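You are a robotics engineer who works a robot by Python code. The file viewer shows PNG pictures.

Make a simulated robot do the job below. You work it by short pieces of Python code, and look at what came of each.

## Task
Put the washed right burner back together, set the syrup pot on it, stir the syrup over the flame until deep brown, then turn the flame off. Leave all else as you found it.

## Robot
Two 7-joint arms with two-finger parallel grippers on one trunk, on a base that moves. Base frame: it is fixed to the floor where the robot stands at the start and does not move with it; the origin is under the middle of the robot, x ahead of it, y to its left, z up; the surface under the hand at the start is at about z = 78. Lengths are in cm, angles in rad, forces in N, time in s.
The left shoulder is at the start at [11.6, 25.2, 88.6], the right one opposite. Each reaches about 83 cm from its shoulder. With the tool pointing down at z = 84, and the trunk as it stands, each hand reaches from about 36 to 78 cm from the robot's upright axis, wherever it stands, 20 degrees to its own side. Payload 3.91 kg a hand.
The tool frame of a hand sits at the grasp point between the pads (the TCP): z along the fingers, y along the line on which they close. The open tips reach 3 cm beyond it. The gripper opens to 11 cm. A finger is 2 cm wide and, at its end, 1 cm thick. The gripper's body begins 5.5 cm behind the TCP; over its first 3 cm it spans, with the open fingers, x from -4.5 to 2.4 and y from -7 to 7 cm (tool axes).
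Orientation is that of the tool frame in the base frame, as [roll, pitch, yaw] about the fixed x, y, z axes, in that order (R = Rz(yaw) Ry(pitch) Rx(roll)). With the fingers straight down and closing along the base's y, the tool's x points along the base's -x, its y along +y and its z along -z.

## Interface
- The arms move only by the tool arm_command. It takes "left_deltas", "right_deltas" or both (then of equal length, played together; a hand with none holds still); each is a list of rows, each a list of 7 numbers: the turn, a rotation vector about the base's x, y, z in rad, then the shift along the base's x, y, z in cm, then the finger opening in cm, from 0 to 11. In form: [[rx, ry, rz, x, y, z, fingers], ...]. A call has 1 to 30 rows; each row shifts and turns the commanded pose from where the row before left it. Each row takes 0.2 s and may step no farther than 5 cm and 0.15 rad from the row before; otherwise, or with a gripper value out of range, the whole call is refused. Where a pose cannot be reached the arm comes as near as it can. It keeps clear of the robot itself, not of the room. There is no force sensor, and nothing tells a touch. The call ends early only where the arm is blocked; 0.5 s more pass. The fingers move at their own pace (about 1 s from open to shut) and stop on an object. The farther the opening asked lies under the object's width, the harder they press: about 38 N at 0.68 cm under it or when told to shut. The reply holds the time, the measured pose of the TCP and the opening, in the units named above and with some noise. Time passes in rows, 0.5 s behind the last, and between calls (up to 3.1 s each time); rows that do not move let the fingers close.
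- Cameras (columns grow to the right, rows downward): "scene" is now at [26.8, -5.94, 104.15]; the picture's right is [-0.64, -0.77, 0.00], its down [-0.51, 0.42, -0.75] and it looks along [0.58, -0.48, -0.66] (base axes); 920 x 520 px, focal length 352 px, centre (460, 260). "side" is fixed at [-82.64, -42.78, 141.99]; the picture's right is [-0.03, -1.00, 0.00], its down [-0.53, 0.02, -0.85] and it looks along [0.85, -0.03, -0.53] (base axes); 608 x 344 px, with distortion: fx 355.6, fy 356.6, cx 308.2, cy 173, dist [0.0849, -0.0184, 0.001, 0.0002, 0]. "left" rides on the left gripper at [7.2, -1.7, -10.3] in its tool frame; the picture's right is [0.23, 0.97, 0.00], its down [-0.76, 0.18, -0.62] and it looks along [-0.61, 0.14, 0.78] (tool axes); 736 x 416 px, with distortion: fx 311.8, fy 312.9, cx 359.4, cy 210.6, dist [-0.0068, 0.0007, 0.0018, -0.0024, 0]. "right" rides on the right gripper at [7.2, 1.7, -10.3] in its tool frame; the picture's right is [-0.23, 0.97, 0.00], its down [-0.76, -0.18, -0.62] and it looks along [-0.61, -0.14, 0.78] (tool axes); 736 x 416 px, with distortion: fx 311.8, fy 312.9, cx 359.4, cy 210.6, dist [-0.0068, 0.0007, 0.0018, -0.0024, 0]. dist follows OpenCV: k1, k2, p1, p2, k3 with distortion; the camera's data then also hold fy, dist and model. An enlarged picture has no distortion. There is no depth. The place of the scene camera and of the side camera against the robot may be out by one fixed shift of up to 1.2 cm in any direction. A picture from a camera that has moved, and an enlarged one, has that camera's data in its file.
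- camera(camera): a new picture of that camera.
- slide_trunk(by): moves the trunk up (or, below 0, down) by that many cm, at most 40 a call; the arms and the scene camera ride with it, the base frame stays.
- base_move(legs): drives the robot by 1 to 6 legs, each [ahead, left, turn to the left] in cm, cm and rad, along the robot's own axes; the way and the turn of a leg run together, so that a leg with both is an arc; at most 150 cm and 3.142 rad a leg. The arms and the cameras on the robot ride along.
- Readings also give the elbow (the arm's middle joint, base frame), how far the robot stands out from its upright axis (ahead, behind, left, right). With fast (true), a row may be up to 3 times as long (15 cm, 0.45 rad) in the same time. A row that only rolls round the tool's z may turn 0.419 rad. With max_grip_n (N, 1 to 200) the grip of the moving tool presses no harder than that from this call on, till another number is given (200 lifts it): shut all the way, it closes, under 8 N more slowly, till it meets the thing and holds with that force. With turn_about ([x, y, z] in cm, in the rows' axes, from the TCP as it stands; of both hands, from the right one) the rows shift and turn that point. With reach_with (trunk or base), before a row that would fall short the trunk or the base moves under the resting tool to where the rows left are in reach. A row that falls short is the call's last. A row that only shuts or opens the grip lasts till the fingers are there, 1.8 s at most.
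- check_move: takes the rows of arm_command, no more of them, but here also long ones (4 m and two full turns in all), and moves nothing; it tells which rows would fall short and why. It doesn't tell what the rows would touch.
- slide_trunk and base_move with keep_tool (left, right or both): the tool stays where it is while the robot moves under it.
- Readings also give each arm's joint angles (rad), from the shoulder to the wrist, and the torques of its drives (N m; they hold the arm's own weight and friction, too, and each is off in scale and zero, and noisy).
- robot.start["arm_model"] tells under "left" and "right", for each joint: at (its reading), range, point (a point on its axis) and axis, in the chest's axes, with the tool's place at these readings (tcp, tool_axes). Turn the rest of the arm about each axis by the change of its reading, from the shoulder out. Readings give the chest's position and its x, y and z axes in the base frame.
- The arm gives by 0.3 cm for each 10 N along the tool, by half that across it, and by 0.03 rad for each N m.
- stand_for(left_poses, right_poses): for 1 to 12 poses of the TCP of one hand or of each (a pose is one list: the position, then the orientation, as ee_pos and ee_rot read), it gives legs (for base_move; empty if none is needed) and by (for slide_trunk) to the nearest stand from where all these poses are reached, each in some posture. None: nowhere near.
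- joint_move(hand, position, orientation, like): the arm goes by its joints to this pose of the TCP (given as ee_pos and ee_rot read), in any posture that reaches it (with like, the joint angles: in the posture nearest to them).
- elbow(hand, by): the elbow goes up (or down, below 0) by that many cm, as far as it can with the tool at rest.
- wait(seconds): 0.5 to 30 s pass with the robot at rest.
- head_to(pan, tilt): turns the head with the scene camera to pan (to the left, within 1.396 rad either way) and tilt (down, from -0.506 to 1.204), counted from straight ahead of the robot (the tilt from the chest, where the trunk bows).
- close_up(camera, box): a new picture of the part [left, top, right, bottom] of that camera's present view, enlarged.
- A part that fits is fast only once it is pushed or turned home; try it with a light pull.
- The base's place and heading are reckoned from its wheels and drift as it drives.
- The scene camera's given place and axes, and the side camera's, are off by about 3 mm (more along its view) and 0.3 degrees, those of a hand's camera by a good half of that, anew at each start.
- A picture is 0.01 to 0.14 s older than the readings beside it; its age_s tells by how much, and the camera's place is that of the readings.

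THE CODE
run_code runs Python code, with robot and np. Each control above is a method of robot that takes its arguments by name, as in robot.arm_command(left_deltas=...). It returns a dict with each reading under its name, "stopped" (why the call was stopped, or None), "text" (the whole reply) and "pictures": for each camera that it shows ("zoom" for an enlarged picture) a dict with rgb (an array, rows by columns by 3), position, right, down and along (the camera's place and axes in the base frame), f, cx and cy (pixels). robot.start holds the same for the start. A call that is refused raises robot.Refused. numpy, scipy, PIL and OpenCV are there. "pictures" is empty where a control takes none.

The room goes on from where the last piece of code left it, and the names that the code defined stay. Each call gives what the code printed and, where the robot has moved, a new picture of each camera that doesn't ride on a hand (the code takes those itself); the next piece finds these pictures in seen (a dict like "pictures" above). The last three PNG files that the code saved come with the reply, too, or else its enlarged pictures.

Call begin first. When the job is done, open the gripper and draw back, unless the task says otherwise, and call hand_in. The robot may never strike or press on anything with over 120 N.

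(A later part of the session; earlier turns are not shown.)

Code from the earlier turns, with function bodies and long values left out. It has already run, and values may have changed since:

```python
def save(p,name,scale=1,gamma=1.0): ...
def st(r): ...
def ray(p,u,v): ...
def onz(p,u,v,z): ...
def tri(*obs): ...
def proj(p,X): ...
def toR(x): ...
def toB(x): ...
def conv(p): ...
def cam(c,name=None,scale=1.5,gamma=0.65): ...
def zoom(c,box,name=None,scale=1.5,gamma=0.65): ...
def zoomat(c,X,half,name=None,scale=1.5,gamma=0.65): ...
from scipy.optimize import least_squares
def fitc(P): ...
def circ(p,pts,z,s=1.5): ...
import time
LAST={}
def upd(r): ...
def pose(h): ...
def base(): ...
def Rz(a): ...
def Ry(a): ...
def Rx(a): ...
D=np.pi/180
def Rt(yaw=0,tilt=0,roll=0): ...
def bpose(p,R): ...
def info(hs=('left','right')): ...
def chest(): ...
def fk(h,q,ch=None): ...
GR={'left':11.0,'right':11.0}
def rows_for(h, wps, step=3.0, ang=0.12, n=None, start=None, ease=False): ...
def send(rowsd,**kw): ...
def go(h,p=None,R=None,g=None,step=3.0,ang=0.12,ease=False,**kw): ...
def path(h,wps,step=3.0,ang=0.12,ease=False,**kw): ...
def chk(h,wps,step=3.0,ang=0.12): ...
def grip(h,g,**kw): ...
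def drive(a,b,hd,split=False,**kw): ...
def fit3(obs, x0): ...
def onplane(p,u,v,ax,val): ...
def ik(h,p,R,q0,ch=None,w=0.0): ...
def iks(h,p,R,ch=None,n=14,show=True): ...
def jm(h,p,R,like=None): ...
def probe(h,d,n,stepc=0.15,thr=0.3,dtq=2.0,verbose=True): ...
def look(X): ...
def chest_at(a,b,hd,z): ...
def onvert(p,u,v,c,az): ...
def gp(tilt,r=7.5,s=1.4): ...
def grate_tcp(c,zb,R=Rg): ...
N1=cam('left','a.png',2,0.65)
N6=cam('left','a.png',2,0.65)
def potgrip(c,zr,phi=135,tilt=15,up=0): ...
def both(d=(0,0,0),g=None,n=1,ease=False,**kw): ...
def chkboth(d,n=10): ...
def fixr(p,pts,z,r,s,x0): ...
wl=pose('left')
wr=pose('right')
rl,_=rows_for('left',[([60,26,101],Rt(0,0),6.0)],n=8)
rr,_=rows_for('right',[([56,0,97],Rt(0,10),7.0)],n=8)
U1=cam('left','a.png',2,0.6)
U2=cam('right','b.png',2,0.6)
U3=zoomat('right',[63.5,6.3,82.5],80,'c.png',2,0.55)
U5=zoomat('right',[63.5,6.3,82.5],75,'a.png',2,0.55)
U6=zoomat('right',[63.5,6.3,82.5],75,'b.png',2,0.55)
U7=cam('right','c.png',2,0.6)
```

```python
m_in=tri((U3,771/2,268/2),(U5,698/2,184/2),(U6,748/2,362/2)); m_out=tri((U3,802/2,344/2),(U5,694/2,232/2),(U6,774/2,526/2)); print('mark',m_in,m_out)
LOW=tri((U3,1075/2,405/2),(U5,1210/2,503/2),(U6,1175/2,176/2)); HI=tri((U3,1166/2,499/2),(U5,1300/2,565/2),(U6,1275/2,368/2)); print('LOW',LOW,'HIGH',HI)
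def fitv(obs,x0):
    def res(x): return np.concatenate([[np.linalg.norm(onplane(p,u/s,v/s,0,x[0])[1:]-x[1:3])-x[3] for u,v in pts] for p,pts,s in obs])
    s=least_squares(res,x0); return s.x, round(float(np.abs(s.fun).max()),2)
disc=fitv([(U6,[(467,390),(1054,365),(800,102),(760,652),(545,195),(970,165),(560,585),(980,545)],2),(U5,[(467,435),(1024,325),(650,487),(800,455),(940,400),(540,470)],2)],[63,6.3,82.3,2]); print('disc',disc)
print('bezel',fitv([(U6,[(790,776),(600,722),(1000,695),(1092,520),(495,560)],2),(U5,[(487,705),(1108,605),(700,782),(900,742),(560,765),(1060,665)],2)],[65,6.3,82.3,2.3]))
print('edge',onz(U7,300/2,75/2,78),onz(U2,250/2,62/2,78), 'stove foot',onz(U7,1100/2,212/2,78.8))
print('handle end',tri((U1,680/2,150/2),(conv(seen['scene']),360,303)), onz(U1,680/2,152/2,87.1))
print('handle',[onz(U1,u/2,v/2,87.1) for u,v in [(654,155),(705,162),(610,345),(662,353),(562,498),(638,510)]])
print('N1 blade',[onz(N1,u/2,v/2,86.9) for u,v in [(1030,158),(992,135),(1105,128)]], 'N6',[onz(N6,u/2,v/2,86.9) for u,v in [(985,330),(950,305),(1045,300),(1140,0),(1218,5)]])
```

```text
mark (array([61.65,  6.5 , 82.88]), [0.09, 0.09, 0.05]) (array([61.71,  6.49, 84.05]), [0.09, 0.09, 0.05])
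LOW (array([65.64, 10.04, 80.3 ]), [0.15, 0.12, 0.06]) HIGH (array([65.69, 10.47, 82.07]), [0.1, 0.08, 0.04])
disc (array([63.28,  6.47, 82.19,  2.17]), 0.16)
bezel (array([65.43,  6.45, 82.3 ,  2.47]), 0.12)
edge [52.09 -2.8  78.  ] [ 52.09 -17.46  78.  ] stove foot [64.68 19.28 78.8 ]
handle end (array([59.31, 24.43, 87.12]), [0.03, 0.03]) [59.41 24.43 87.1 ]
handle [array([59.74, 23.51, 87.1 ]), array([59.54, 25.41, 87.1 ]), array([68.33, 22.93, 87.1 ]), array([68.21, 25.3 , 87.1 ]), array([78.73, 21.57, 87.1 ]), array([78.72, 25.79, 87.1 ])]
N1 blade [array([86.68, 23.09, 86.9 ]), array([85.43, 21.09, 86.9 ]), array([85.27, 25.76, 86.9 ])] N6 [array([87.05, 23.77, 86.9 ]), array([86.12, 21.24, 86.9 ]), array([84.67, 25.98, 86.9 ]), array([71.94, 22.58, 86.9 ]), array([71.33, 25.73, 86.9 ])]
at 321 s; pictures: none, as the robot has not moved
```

```python
KC=np.array([63.3,6.47,82.3])
def knobpose(phi,beta=45,back=0,push=0,C=None):
    C=KC if C is None else C
    R=Rx(-phi*D)@Rt(0,90-beta); return C+np.array([push,0,0])-R[:,2]*(2.0+back),R
def stirpose(tip,gam=25,yaw=-30,pick=72,L=25.5):
    R=Rt(yaw,gam-(90-pick)); d=Rz(yaw*D)@np.array([np.sin(gam*D),0,-np.cos(gam*D)]); return np.array(tip)-L*d,R
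qR=np.array(LAST['right_joint angles']); qLs=np.array([2.5,0.4,-1.5,1.4,1.8,-1.7,0.8])
t0=time.time()
for stand in [(16,4,0,111),(16,12,0,111),(16,20,0,111),(20,4,0,111),(20,12,0,111),(20,12,0,118),(20,20,0,111)]:
    ch=chest_at(*stand); s=''
    for beta in (40,50):
        ms=[]; q=np.array([2.0,0.5,-1.6,2.0,0.9,-1.2,1.8])
        for phi in (-60,-45,-15,15,45,60):
            q,e,m=ik('right',*knobpose(phi,beta),q,ch,w=0.2); ms.append(round(m,2) if e<0.3 else -round(e,1))
        s+=' b%d %s'%(beta,ms)
    ml=[]
    for d in [(5,0),(-5,0),(0,5),(0,-5)]:
        q,e,m=ik('left',*stirpose([85.2+d[0],6.1+d[1],90.8]),qLs,ch,w=0.2); ml.append(round(m,2) if e<0.3 else -round(e,1))
    print(stand,s,'stir',ml)
print(time.time()-t0)
```

```text
(16, 4, 0, 111)  b40 [0.36, 0.34, 0.41, 0.22, 0.09, 0.06] b50 [0.37, 0.34, 0.43, 0.31, 0.08, -0.8] stir [0.23, 0.27, 0.26, 0.26]
(16, 12, 0, 111)  b40 [0.26, 0.22, 0.24, 0.33, 0.22, 0.21] b50 [0.28, 0.24, 0.27, 0.32, 0.15, 0.03] stir [-0.6, 0.28, 0.26, 0.2]
(16, 20, 0, 111)  b40 [0.22, 0.16, 0.13, 0.22, 0.34, 0.34] b50 [0.27, 0.2, 0.16, 0.27, 0.18, 0.09] stir [-3.5, 0.25, 0.25, -2.7]
(20, 4, 0, 111)  b40 [0.27, 0.25, 0.32, 0.18, 0.08, 0.05] b50 [0.26, 0.24, 0.33, 0.27, 0.06, -2.2] stir [0.26, 0.28, 0.26, 0.28]
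(20, 12, 0, 111)  b40 [0.16, 0.11, 0.14, 0.3, 0.21, 0.2] b50 [0.17, 0.12, 0.15, 0.28, 0.13, 0.01] stir [0.25, 0.29, 0.28, 0.27]
(20, 12, 0, 118)  b40 [0.39, 0.33, 0.33, 0.42, 0.29, 0.25] b50 [0.4, 0.33, 0.33, 0.32, 0.19, 0.16] stir [0.36, 0.42, 0.4, 0.36]
(20, 20, 0, 111)  b40 [0.12, 0.05, 0.02, 0.12, 0.31, 0.33] b50 [0.16, 0.08, 0.04, 0.16, 0.17, 0.08] stir [-0.8, 0.29, 0.27, -0.4]
12.52660846710205
at 321 s; pictures: none, as the robot has not moved
```

```python
go('right',[55,-8,99],Rt(0,20),7.0)
upd(robot.slide_trunk(by=7)); info()
Rs=Rt(-2.2,72); ps=np.array([61.6,24.5,87.0])
qL=np.array(LAST['left_joint angles'])
for da in (0,-6):
    c,C=chest(); ch=(c+[da,0,0],C)
    q,e,m=ik('left',ps,Rs,qL,ch,w=0.2); print(da,q,e,m,fk('left',q,ch)[2][[3,5]])
chk('left',[([58,24.6,97],Rs,5.0),(ps+[-1,0,3],Rs),(ps,Rs)])
```

```text
t 323.6 stopped None base 16.6 11.9 -0.3deg trunk [-44.4, 7.0] out [47.3, 28.0, 49.5, 48.3]
  left [ 60.07  26.03 107.97] z [ 0. -0. -1.] y [-0.  1. -0.] w 5.98 elb [ 51.05  53.49 116.25] 
     q [1.829, 0.62, -1.166, 1.984, 1.618, -1.915, 1.367] tq [17.02, 0.66, 9.17, -0.57, 0.08, -0.08, 0.05]
  right [54.64 -0.18 98.91] z [ 0.48 -0.   -0.88] y [ 0.  1. -0.] w 7.0 elb [ 49.6  -30.34 111.26] 
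     q [1.679, 0.609, -1.429, 2.452, 0.92, -1.824, 1.707] tq [14.33, -0.58, 7.21, 0.53, -0.34, 0.0, -0.05]
0 [ 0.71  0.63 -1.16  2.16 -0.66 -1.28  1.35] 0.0015934783897915783 0.3507799193729255 [[32.74 54.08 91.98]
 [43.55 25.19 92.88]]
-6 [ 0.8   0.58 -1.11  2.01 -0.55 -1.18  1.33] 0.0011258974655542155 0.5009909747731496 [[29.69 52.76 92.5 ]
 [43.55 25.19 92.88]]
left hand would fall short: row 8, 9, 10, 11 (row 8: joint 4 at its end (1 is at the shoulder); short by 0.7 cm and 0.087 rad; another posture of the arm reaches the last pose; with reach_with the robot looks for a place from which the rows are in reach)
at 324 s; pictures: scene, side
```

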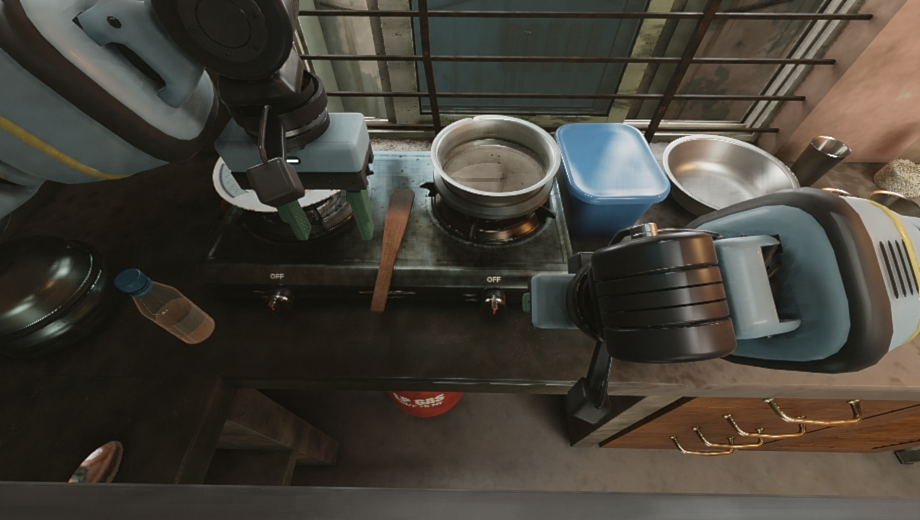

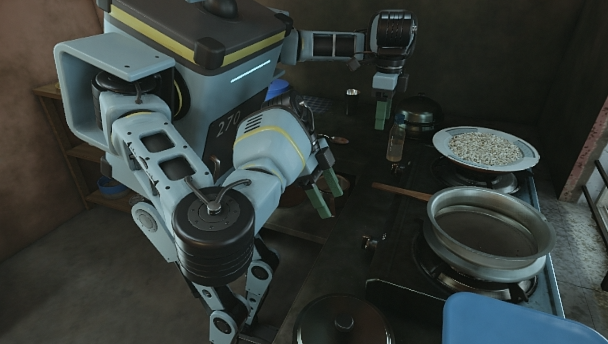

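```python
def send(rowsd,**kw):
    n=max(len(v) for v in rowsd.values())
    for h in rowsd:
        while len(rowsd[h])<n: rowsd[h].append([0,0,0,0,0,0,rowsd[h][-1][6]])
    for i in range(0,n,30):
        p0={h:pose(h)[0] for h in rowsd}
        r=upd(robot.arm_command(**{h+'_deltas':v[i:i+30] for h,v in rowsd.items()},**kw))
        bad=bool(r['stopped'])
        for h,v in rowsd.items():
            GR[h]=v[min(i+29,n-1)][6]
            err=np.linalg.norm(pose(h)[0]-p0[h]-toR(np.array(v[i:i+30])[:,3:6].sum(0)))
            if err>1.0: bad=True; print('OFF TARGET',h,round(err,1))
        if bad:
            print('STOP:',r['stopped'],[l for l in r['text'].split('\n') if not l.startswith(('left_','right_','t:','trunk','robot x','stands','chest','head'))]); r['bad']=True; break
    return r
drive(8,9,0); info()
go('right',[50,-14,104],Rt(0,15)); info(['right'])
chk('left',[([57,24.6,97],Rs,5.0),(ps+[-1,0,3],Rs),(ps,Rs)])
```

```text
t 325.4 stopped None base 8.6 9.5 -0.6deg trunk [-44.4, 7.0] out [47.4, 28.0, 49.5, 48.3]
  left [ 51.5   23.26 107.96] z [-0. -0. -1.] y [-0.  1. -0.] w 5.98 elb [ 42.54  50.78 116.55] 
     q [1.831, 0.62, -1.168, 1.983, 1.621, -1.915, 1.365] tq [16.8, 0.93, 9.2, -0.18, 0.09, 0.0, 0.03]
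  right [46.07 -2.96 99.12] z [ 0.48 -0.   -0.88] y [ 0.  1. -0.] w 7.0 elb [ 41.04 -33.36 111.27] 
     q [1.682, 0.607, -1.431, 2.454, 0.922, -1.824, 1.709] tq [13.9, -0.2, 6.98, 0.32, -0.4, 0.11, -0.08]
t 327.2 stopped None base 8.6 9.5 -0.6deg trunk [-44.4, 7.0] out [47.3, 28.0, 49.5, 58.0]
  right [ 49.94 -14.05 103.91] z [ 0.26  0.   -0.97] y [0. 1. 0.] w 7.0 elb [ 33.93 -42.27 116.6 ] 
     q [1.808, 0.97, -1.288, 2.286, 1.372, -1.674, 1.264] tq [13.91, 0.02, 7.72, -0.74, -0.3, 0.19, -0.03]
every row is in reach
at 327 s; pictures: scene, side
```

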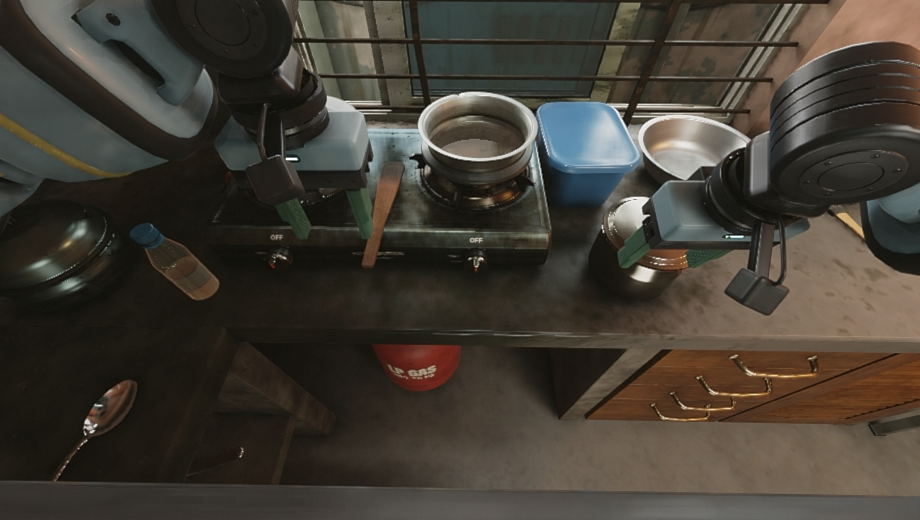

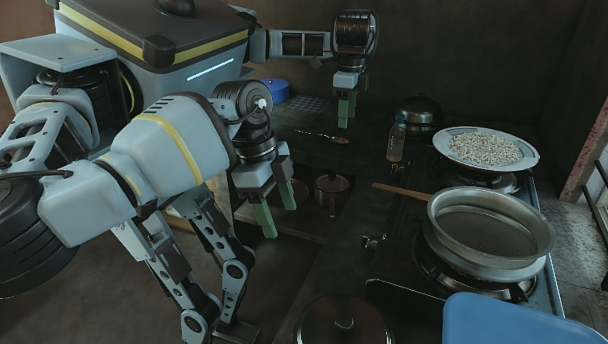

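```python
go('left',[58,25,97],Rt(0,10),5.0); V1=cam('left','a.png',2,0.6)
go('left',[56,24.7,92],Rs,5.0,step=2.5); info(['left']); V2=cam('left','b.png',2,0.6)
look([64,22,87]); V3=zoomat('scene',[64,24,87],130,'c.png')
```

```text
t 331.2 stopped None base 8.6 9.5 -0.6deg trunk [-44.4, 7.0] out [50.6, 28.0, 53.7, 58.0]
  left [56.01 24.98 91.98] z [ 0.95 -0.04 -0.3 ] y [ 0.04  1.   -0.  ] w 4.96 elb [ 35.62  55.29 104.85] 
     q [1.408, 0.792, -1.759, 2.251, -0.37, -1.477, 1.73] tq [12.95, 2.66, 7.77, 3.86, -0.94, -0.07, -0.03]
at 332 s; pictures: scene, side, a.png, b.png, c.png
```

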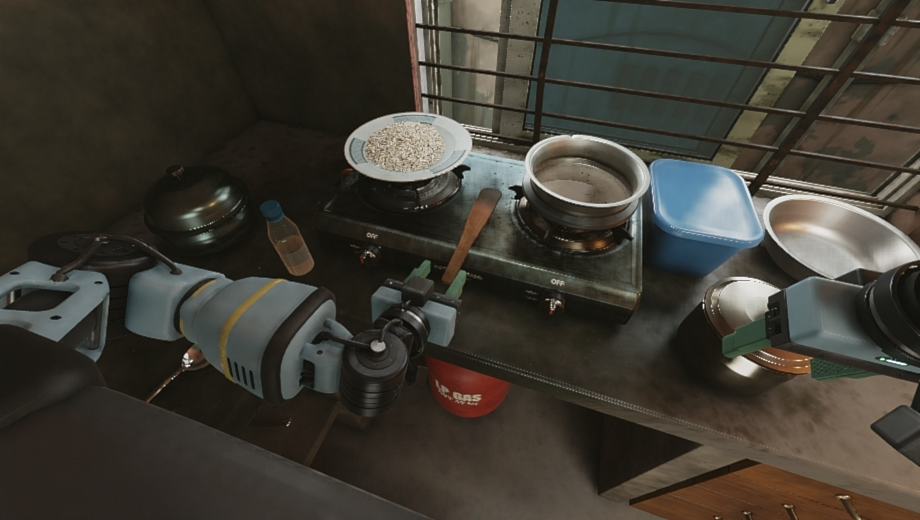

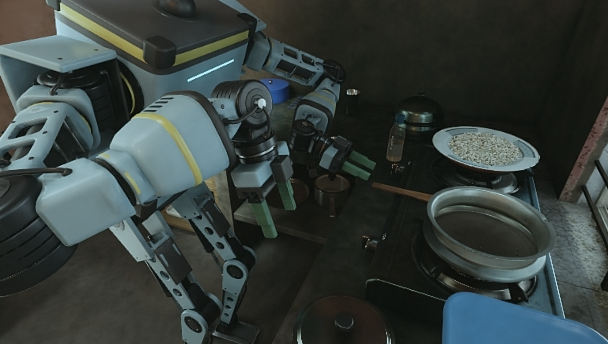

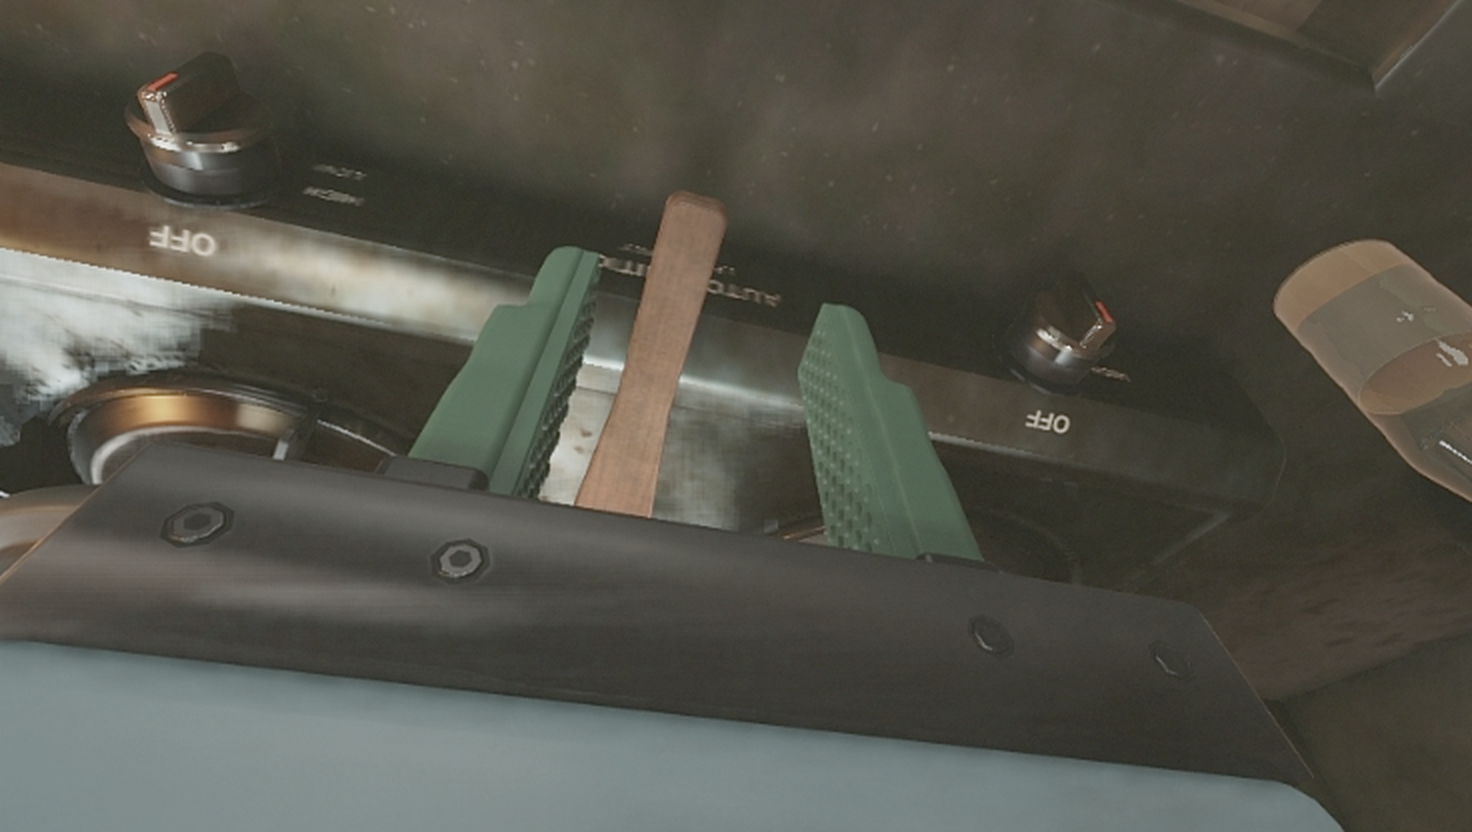

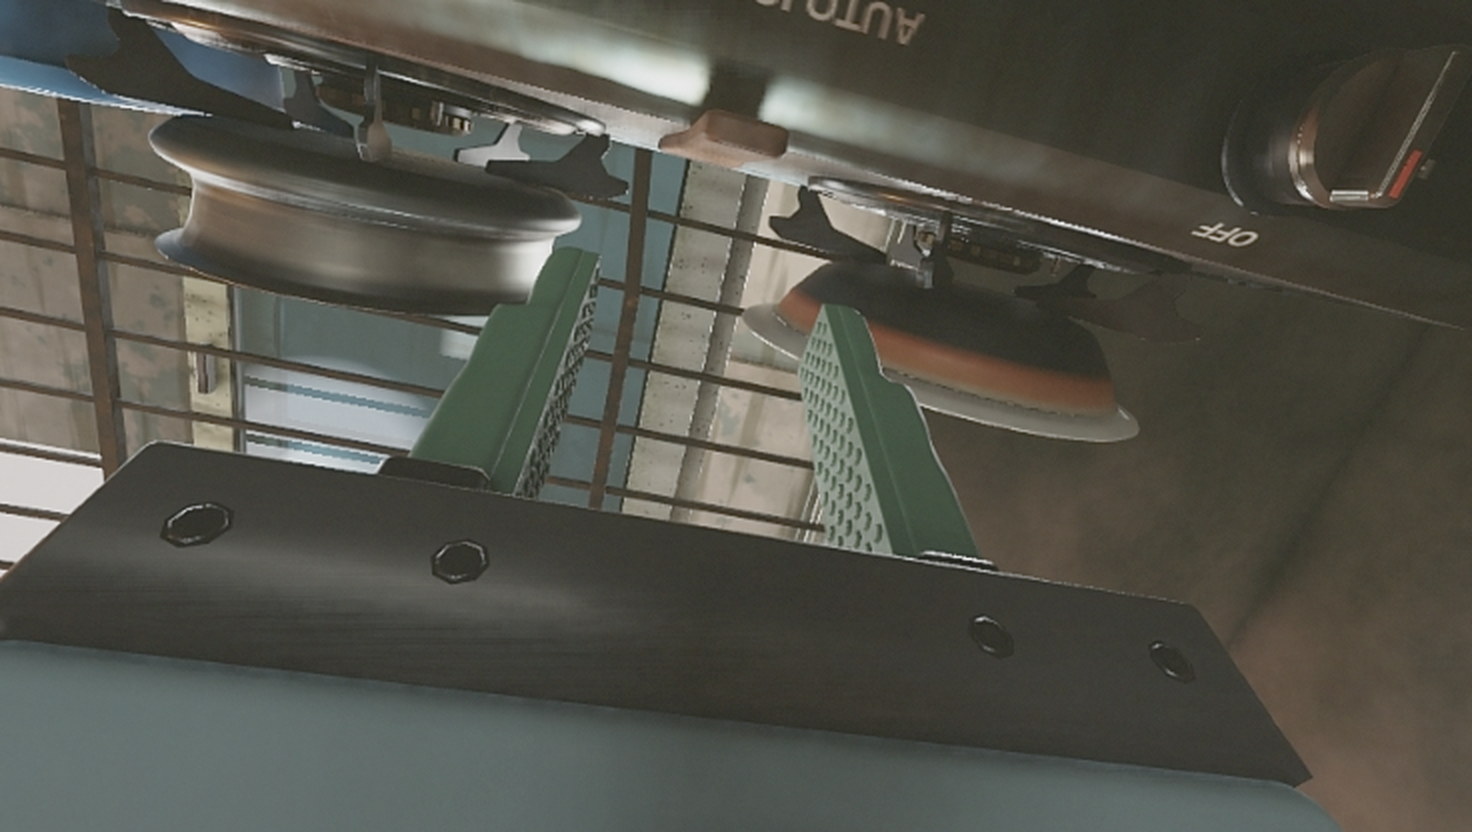

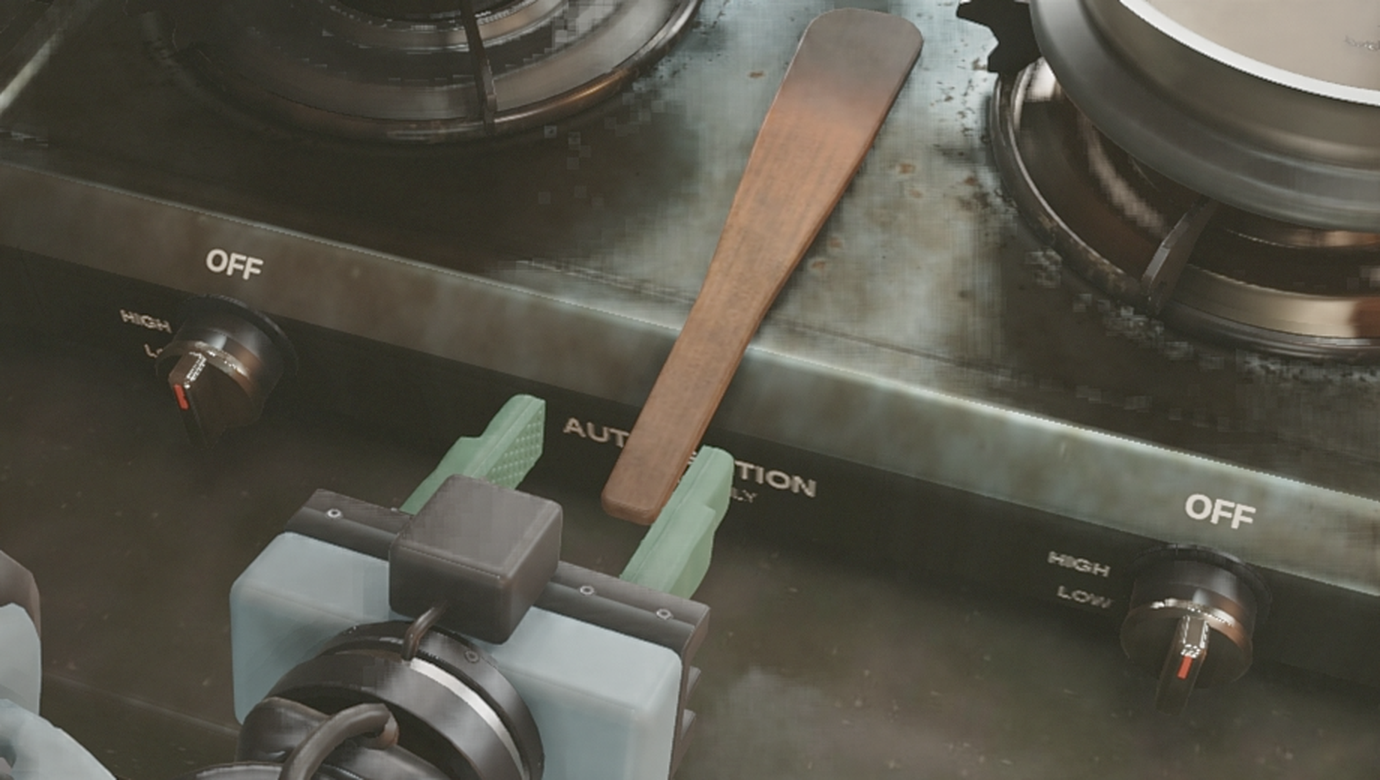

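```python
he=tri((V1,697/2,197/2),(V2,746/2,131/2)); print(he)
print([onz(V1,u/2,v/2,87.1) for u,v in [(667,203),(726,213),(620,380),(677,388),(578,500),(654,512)]])
ps=np.array([he[0][0]+2.4,he[0][1]+0.1,he[0][2]+0.1]); print(ps)
go('left',ps+[-2.5,0.1,1.2],Rs,step=1.5); go('left',ps,Rs,step=1); info(['left'])
V4=cam('left','a.png',2,0.6); V5=zoomat('scene',[62,24,87],90,'b.png'); zoom('side',[320,140,440,220],'c.png',2,0.55);
```

```text
(array([59.4 , 24.42, 87.07]), [0.04, 0.04])
[array([59.83, 23.46, 87.1 ]), array([59.71, 25.43, 87.1 ]), array([68.35, 22.85, 87.1 ]), array([68.2 , 25.29, 87.1 ]), array([77.88, 21.64, 87.1 ]), array([77.89, 25.75, 87.1 ])]
[61.8  24.52 87.17]
t 334.5 stopped None base 8.6 9.5 -0.6deg trunk [-44.4, 7.0] out [56.4, 28.0, 51.3, 58.0]
  left [61.79 24.42 87.03] z [ 0.95 -0.04 -0.31] y [0.04 1.   0.  ] w 4.96 elb [ 37.06  52.86 104.  ] 
     q [1.403, 0.703, -1.768, 1.967, -0.367, -1.3, 1.81] tq [14.94, 2.74, 8.72, 3.72, -0.72, -0.19, 0.0]
at 334 s; pictures: scene, side, a.png, b.png, c.png
```

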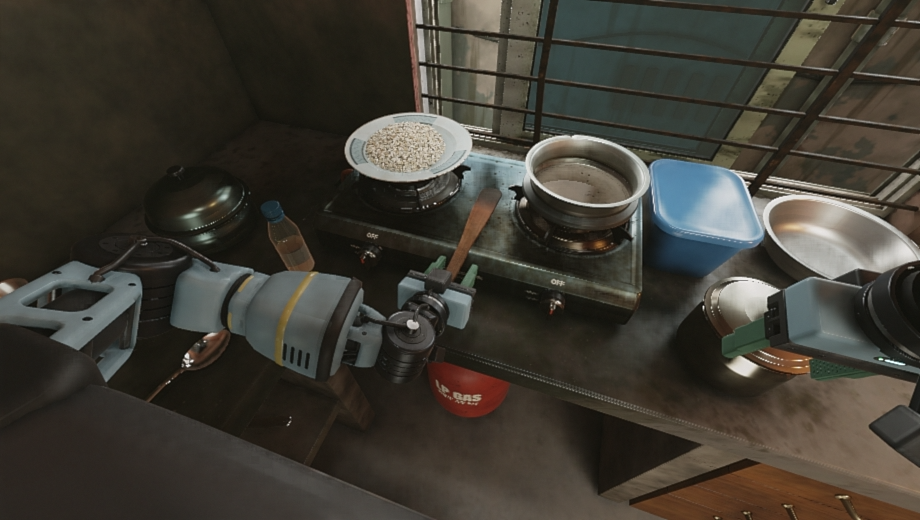

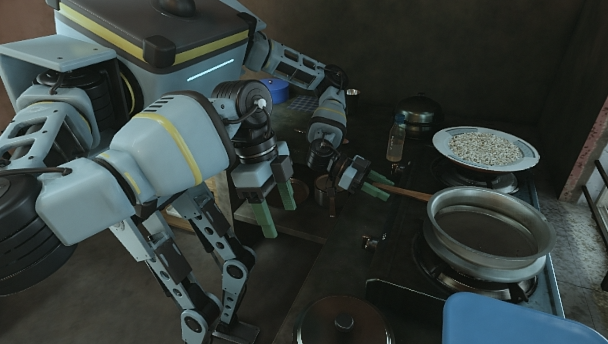

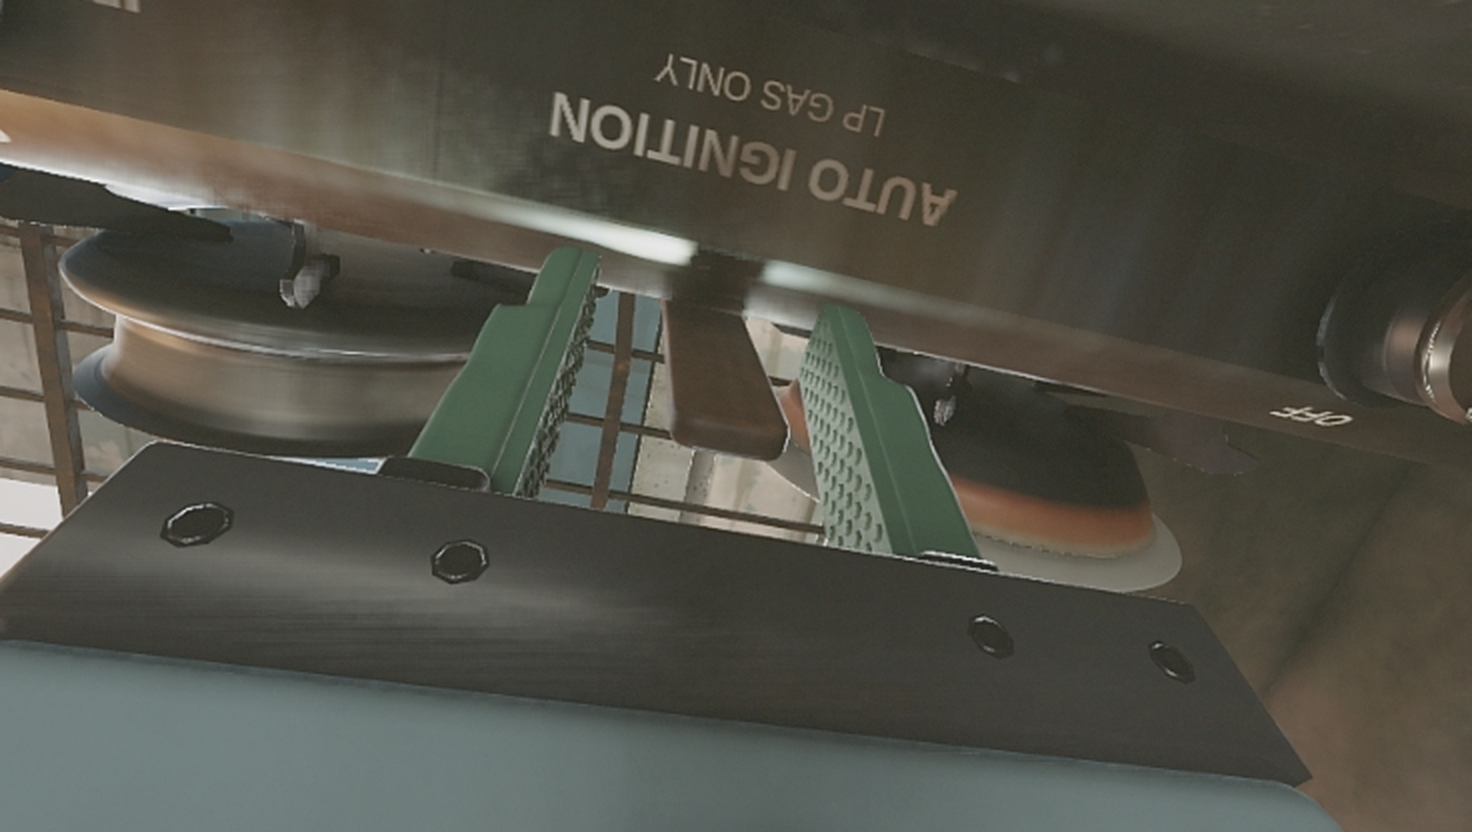

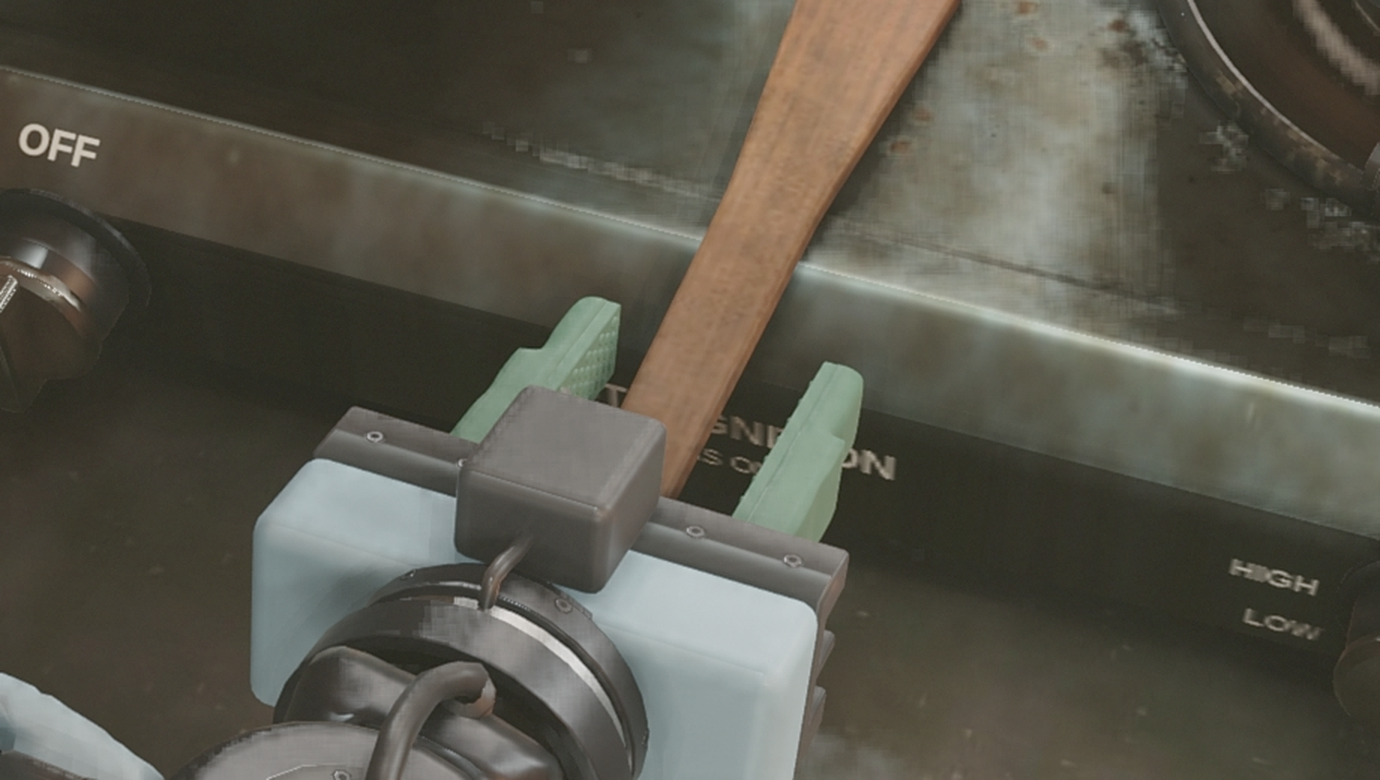

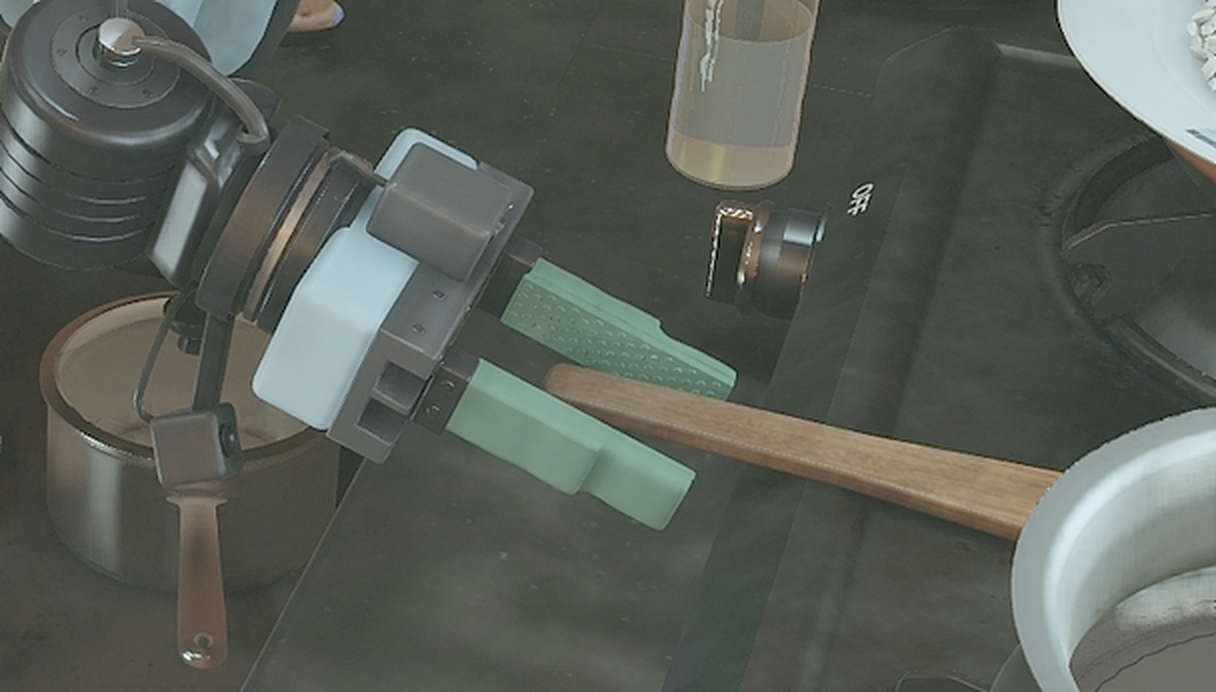

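```python
send({'left':[[0,0,0]+[float(x) for x in toB([0,0.2,-0.1])]+[3.0]]})
grip('left',0.0); upd(robot.wait(seconds=0.5)); info(['left'])
SP0=pose('left'); SPbase=base()
tipw=np.array([87.3,23.55,86.6]); tipoff=SP0[1].T@(tipw-SP0[0]); print(tipoff,np.linalg.norm(tipoff))
go('left',SP0[0]+[-1,0,6],None,step=1.2,ease=True); print(LAST['left_gripper_width'])
V6=cam('left','a.png',2,0.6); zoom('side',[320,120,500,230],'c.png',2,0.55);
```

```text
t 336.2 stopped None base 8.6 9.5 -0.6deg trunk [-44.4, 7.0] out [56.4, 28.0, 51.4, 58.0]
  left [61.83 24.65 86.89] z [ 0.95 -0.04 -0.31] y [0.04 1.   0.  ] w 2.04 elb [ 36.85  53.26 103.89] 
     q [1.403, 0.707, -1.768, 1.965, -0.368, -1.293, 1.813] tq [14.65, 2.67, 8.63, 3.76, -0.88, -0.25, 0.04]
[-7.69 -0.06 24.3 ] 25.490442168472626
2.04
at 338 s; pictures: scene, side, a.png, c.png
```

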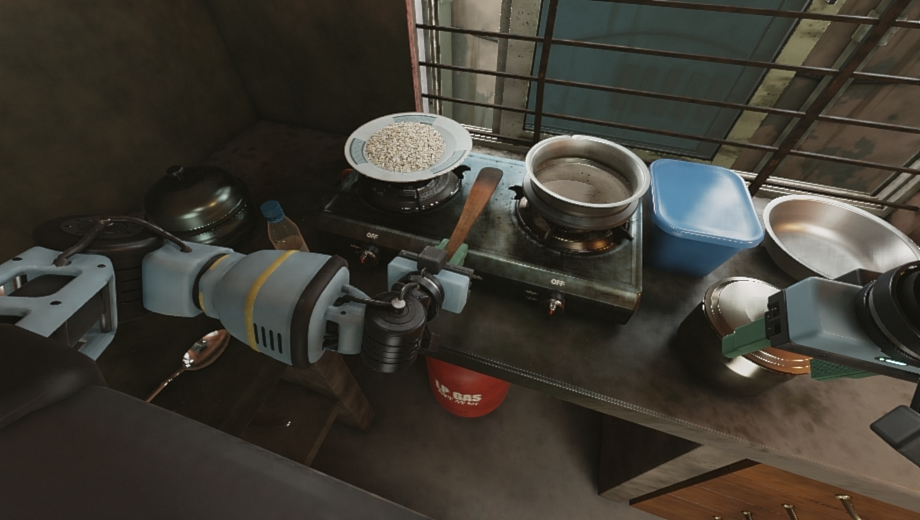

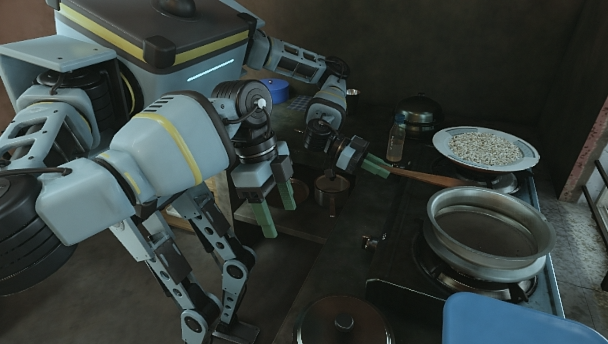

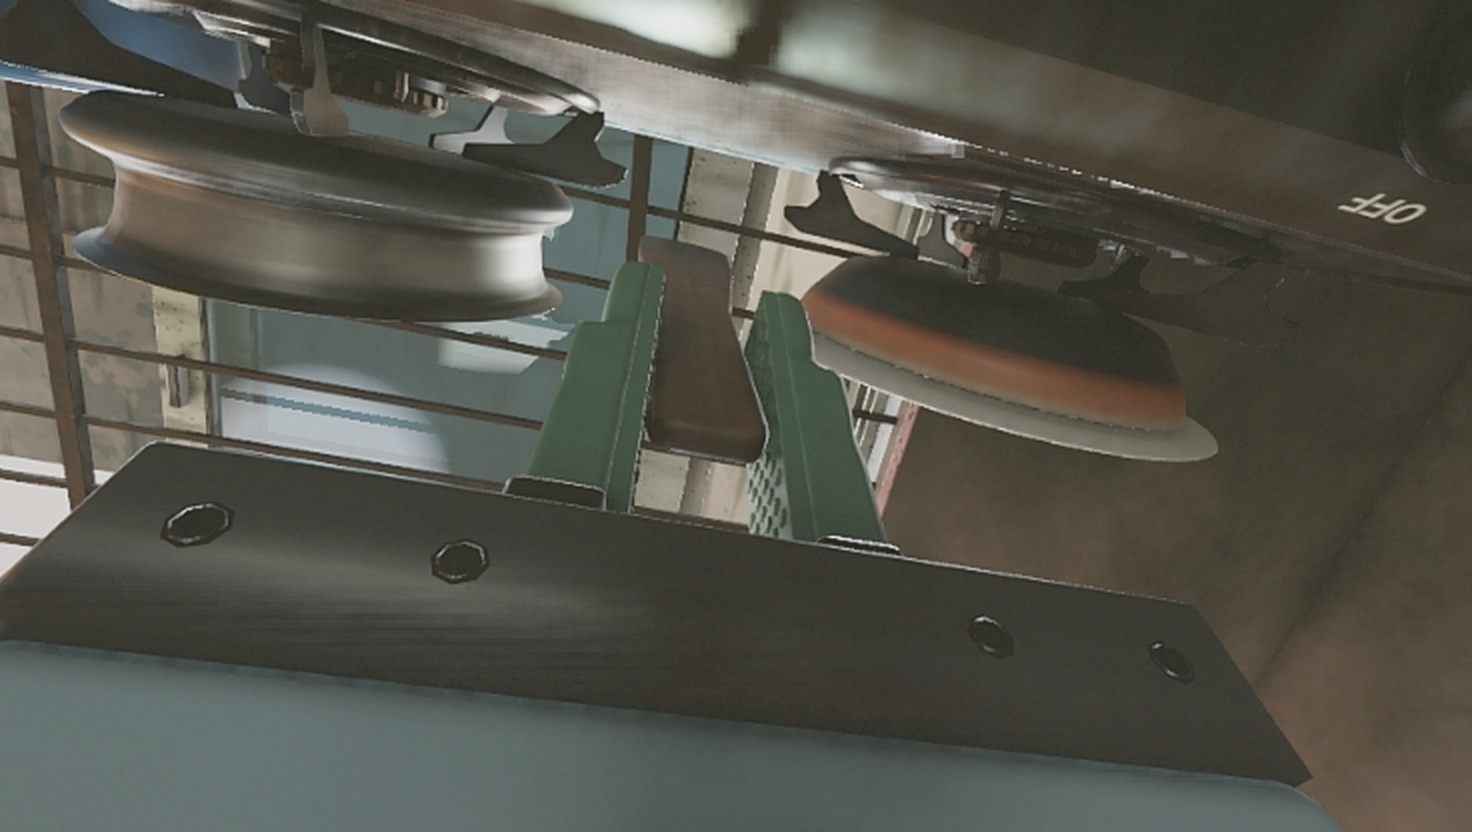

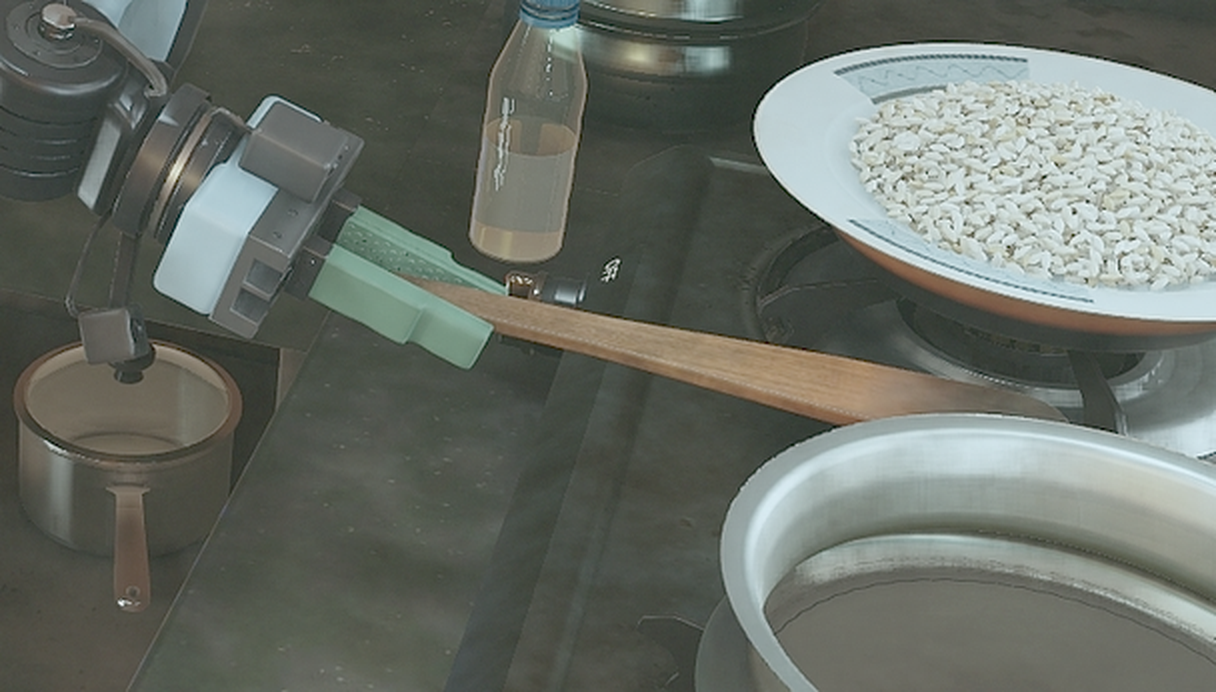

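```python
def tippose(tip,gam=25,yaw=-30):
    R=Rt(yaw,gam-17.5); return np.array(tip,float)-R@tipoff,R
def tipnow():
    p,R=pose('left'); return p+R@tipoff
wps=[([60,24.6,107],Rs),tippose([82,18,105],60,-12),tippose([74,8,104],27,-30)]
r=chk('left',wps)
if 'every row' in r['text']:
    go('left',*wps[0],step=2.5,ease=True); path('left',wps[1:],step=2.5,ang=0.1); print(tipnow()); info(['left'])
```

```text
every row is in reach
[ 74.21   8.03 104.12]
t 343.4 stopped None base 8.6 9.5 -0.6deg trunk [-44.4, 7.0] out [59.4, 28.0, 36.2, 58.1]
  left [ 64.01  13.75 126.77] z [ 0.15 -0.08 -0.99] y [0.5  0.87 0.01] w 2.04 elb [ 44.11  37.23 131.93] 
     q [2.353, 0.194, -1.354, 1.103, 1.726, -1.852, 0.466] tq [19.85, 2.47, 7.95, -1.46, 0.0, 0.05, 0.06]
at 343 s; pictures: scene, side
```

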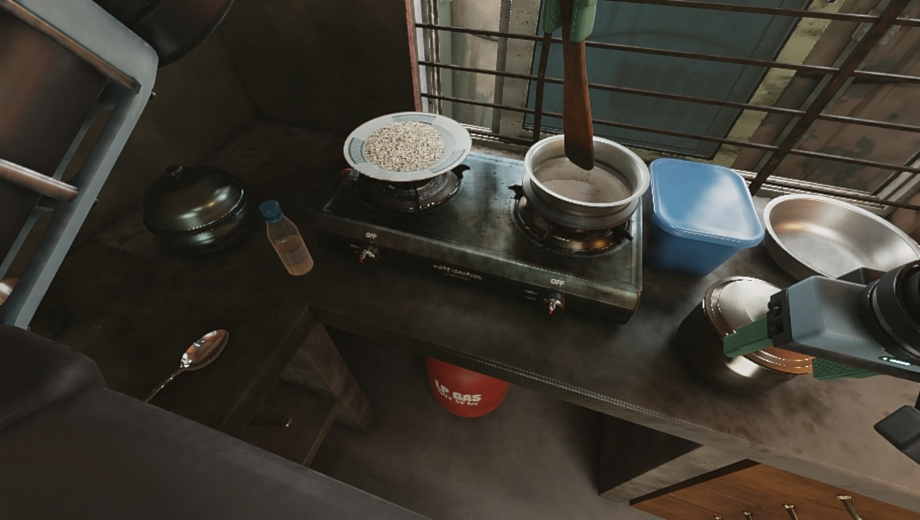

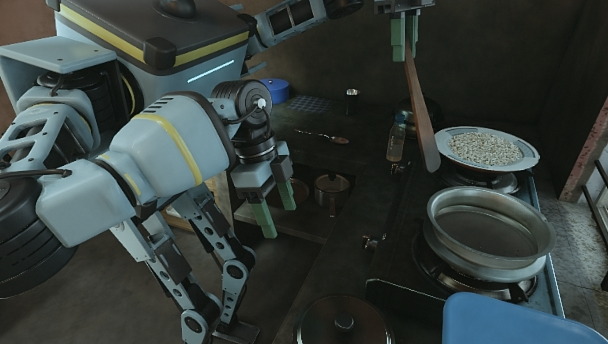

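```python
drive(19,10.5,0); look([78,6,90])
go('right',[60,5,95],Rt(0,0),7.0); info(); print(tipnow())
W1=cam('left','a.png',2,0.65); W2=zoomat('right',[63.3,6.5,82.3],75,'b.png',2,0.55); W3=zoomat('scene',[85,6,96],130,'c.png')
```

```text
t 348.2 stopped None base 18.8 10.1 -0.7deg trunk [-44.3, 7.2] out [59.5, 28.0, 36.2, 41.0]
  left [ 74.24  15.   126.76] z [ 0.14 -0.08 -0.99] y [ 0.49  0.87 -0.  ] w 2.04 elb [ 54.57  38.37 132.1 ] 
     q [2.354, 0.19, -1.351, 1.093, 1.73, -1.859, 0.463] tq [19.14, 2.64, 8.18, -0.8, -0.02, 0.21, 0.02]
  right [60.01  4.86 94.93] z [ 0.01 -0.   -1.  ] y [ 0.  1. -0.] w 7.0 elb [ 54.77 -25.44 111.09] 
     q [1.717, 0.387, -1.445, 1.92, 1.374, -1.681, 1.499] tq [16.87, -0.57, 8.38, 0.89, -0.08, 0.26, -0.05]
[ 84.23   9.24 104.03]
at 348 s; pictures: scene, side, a.png, b.png, c.png
```

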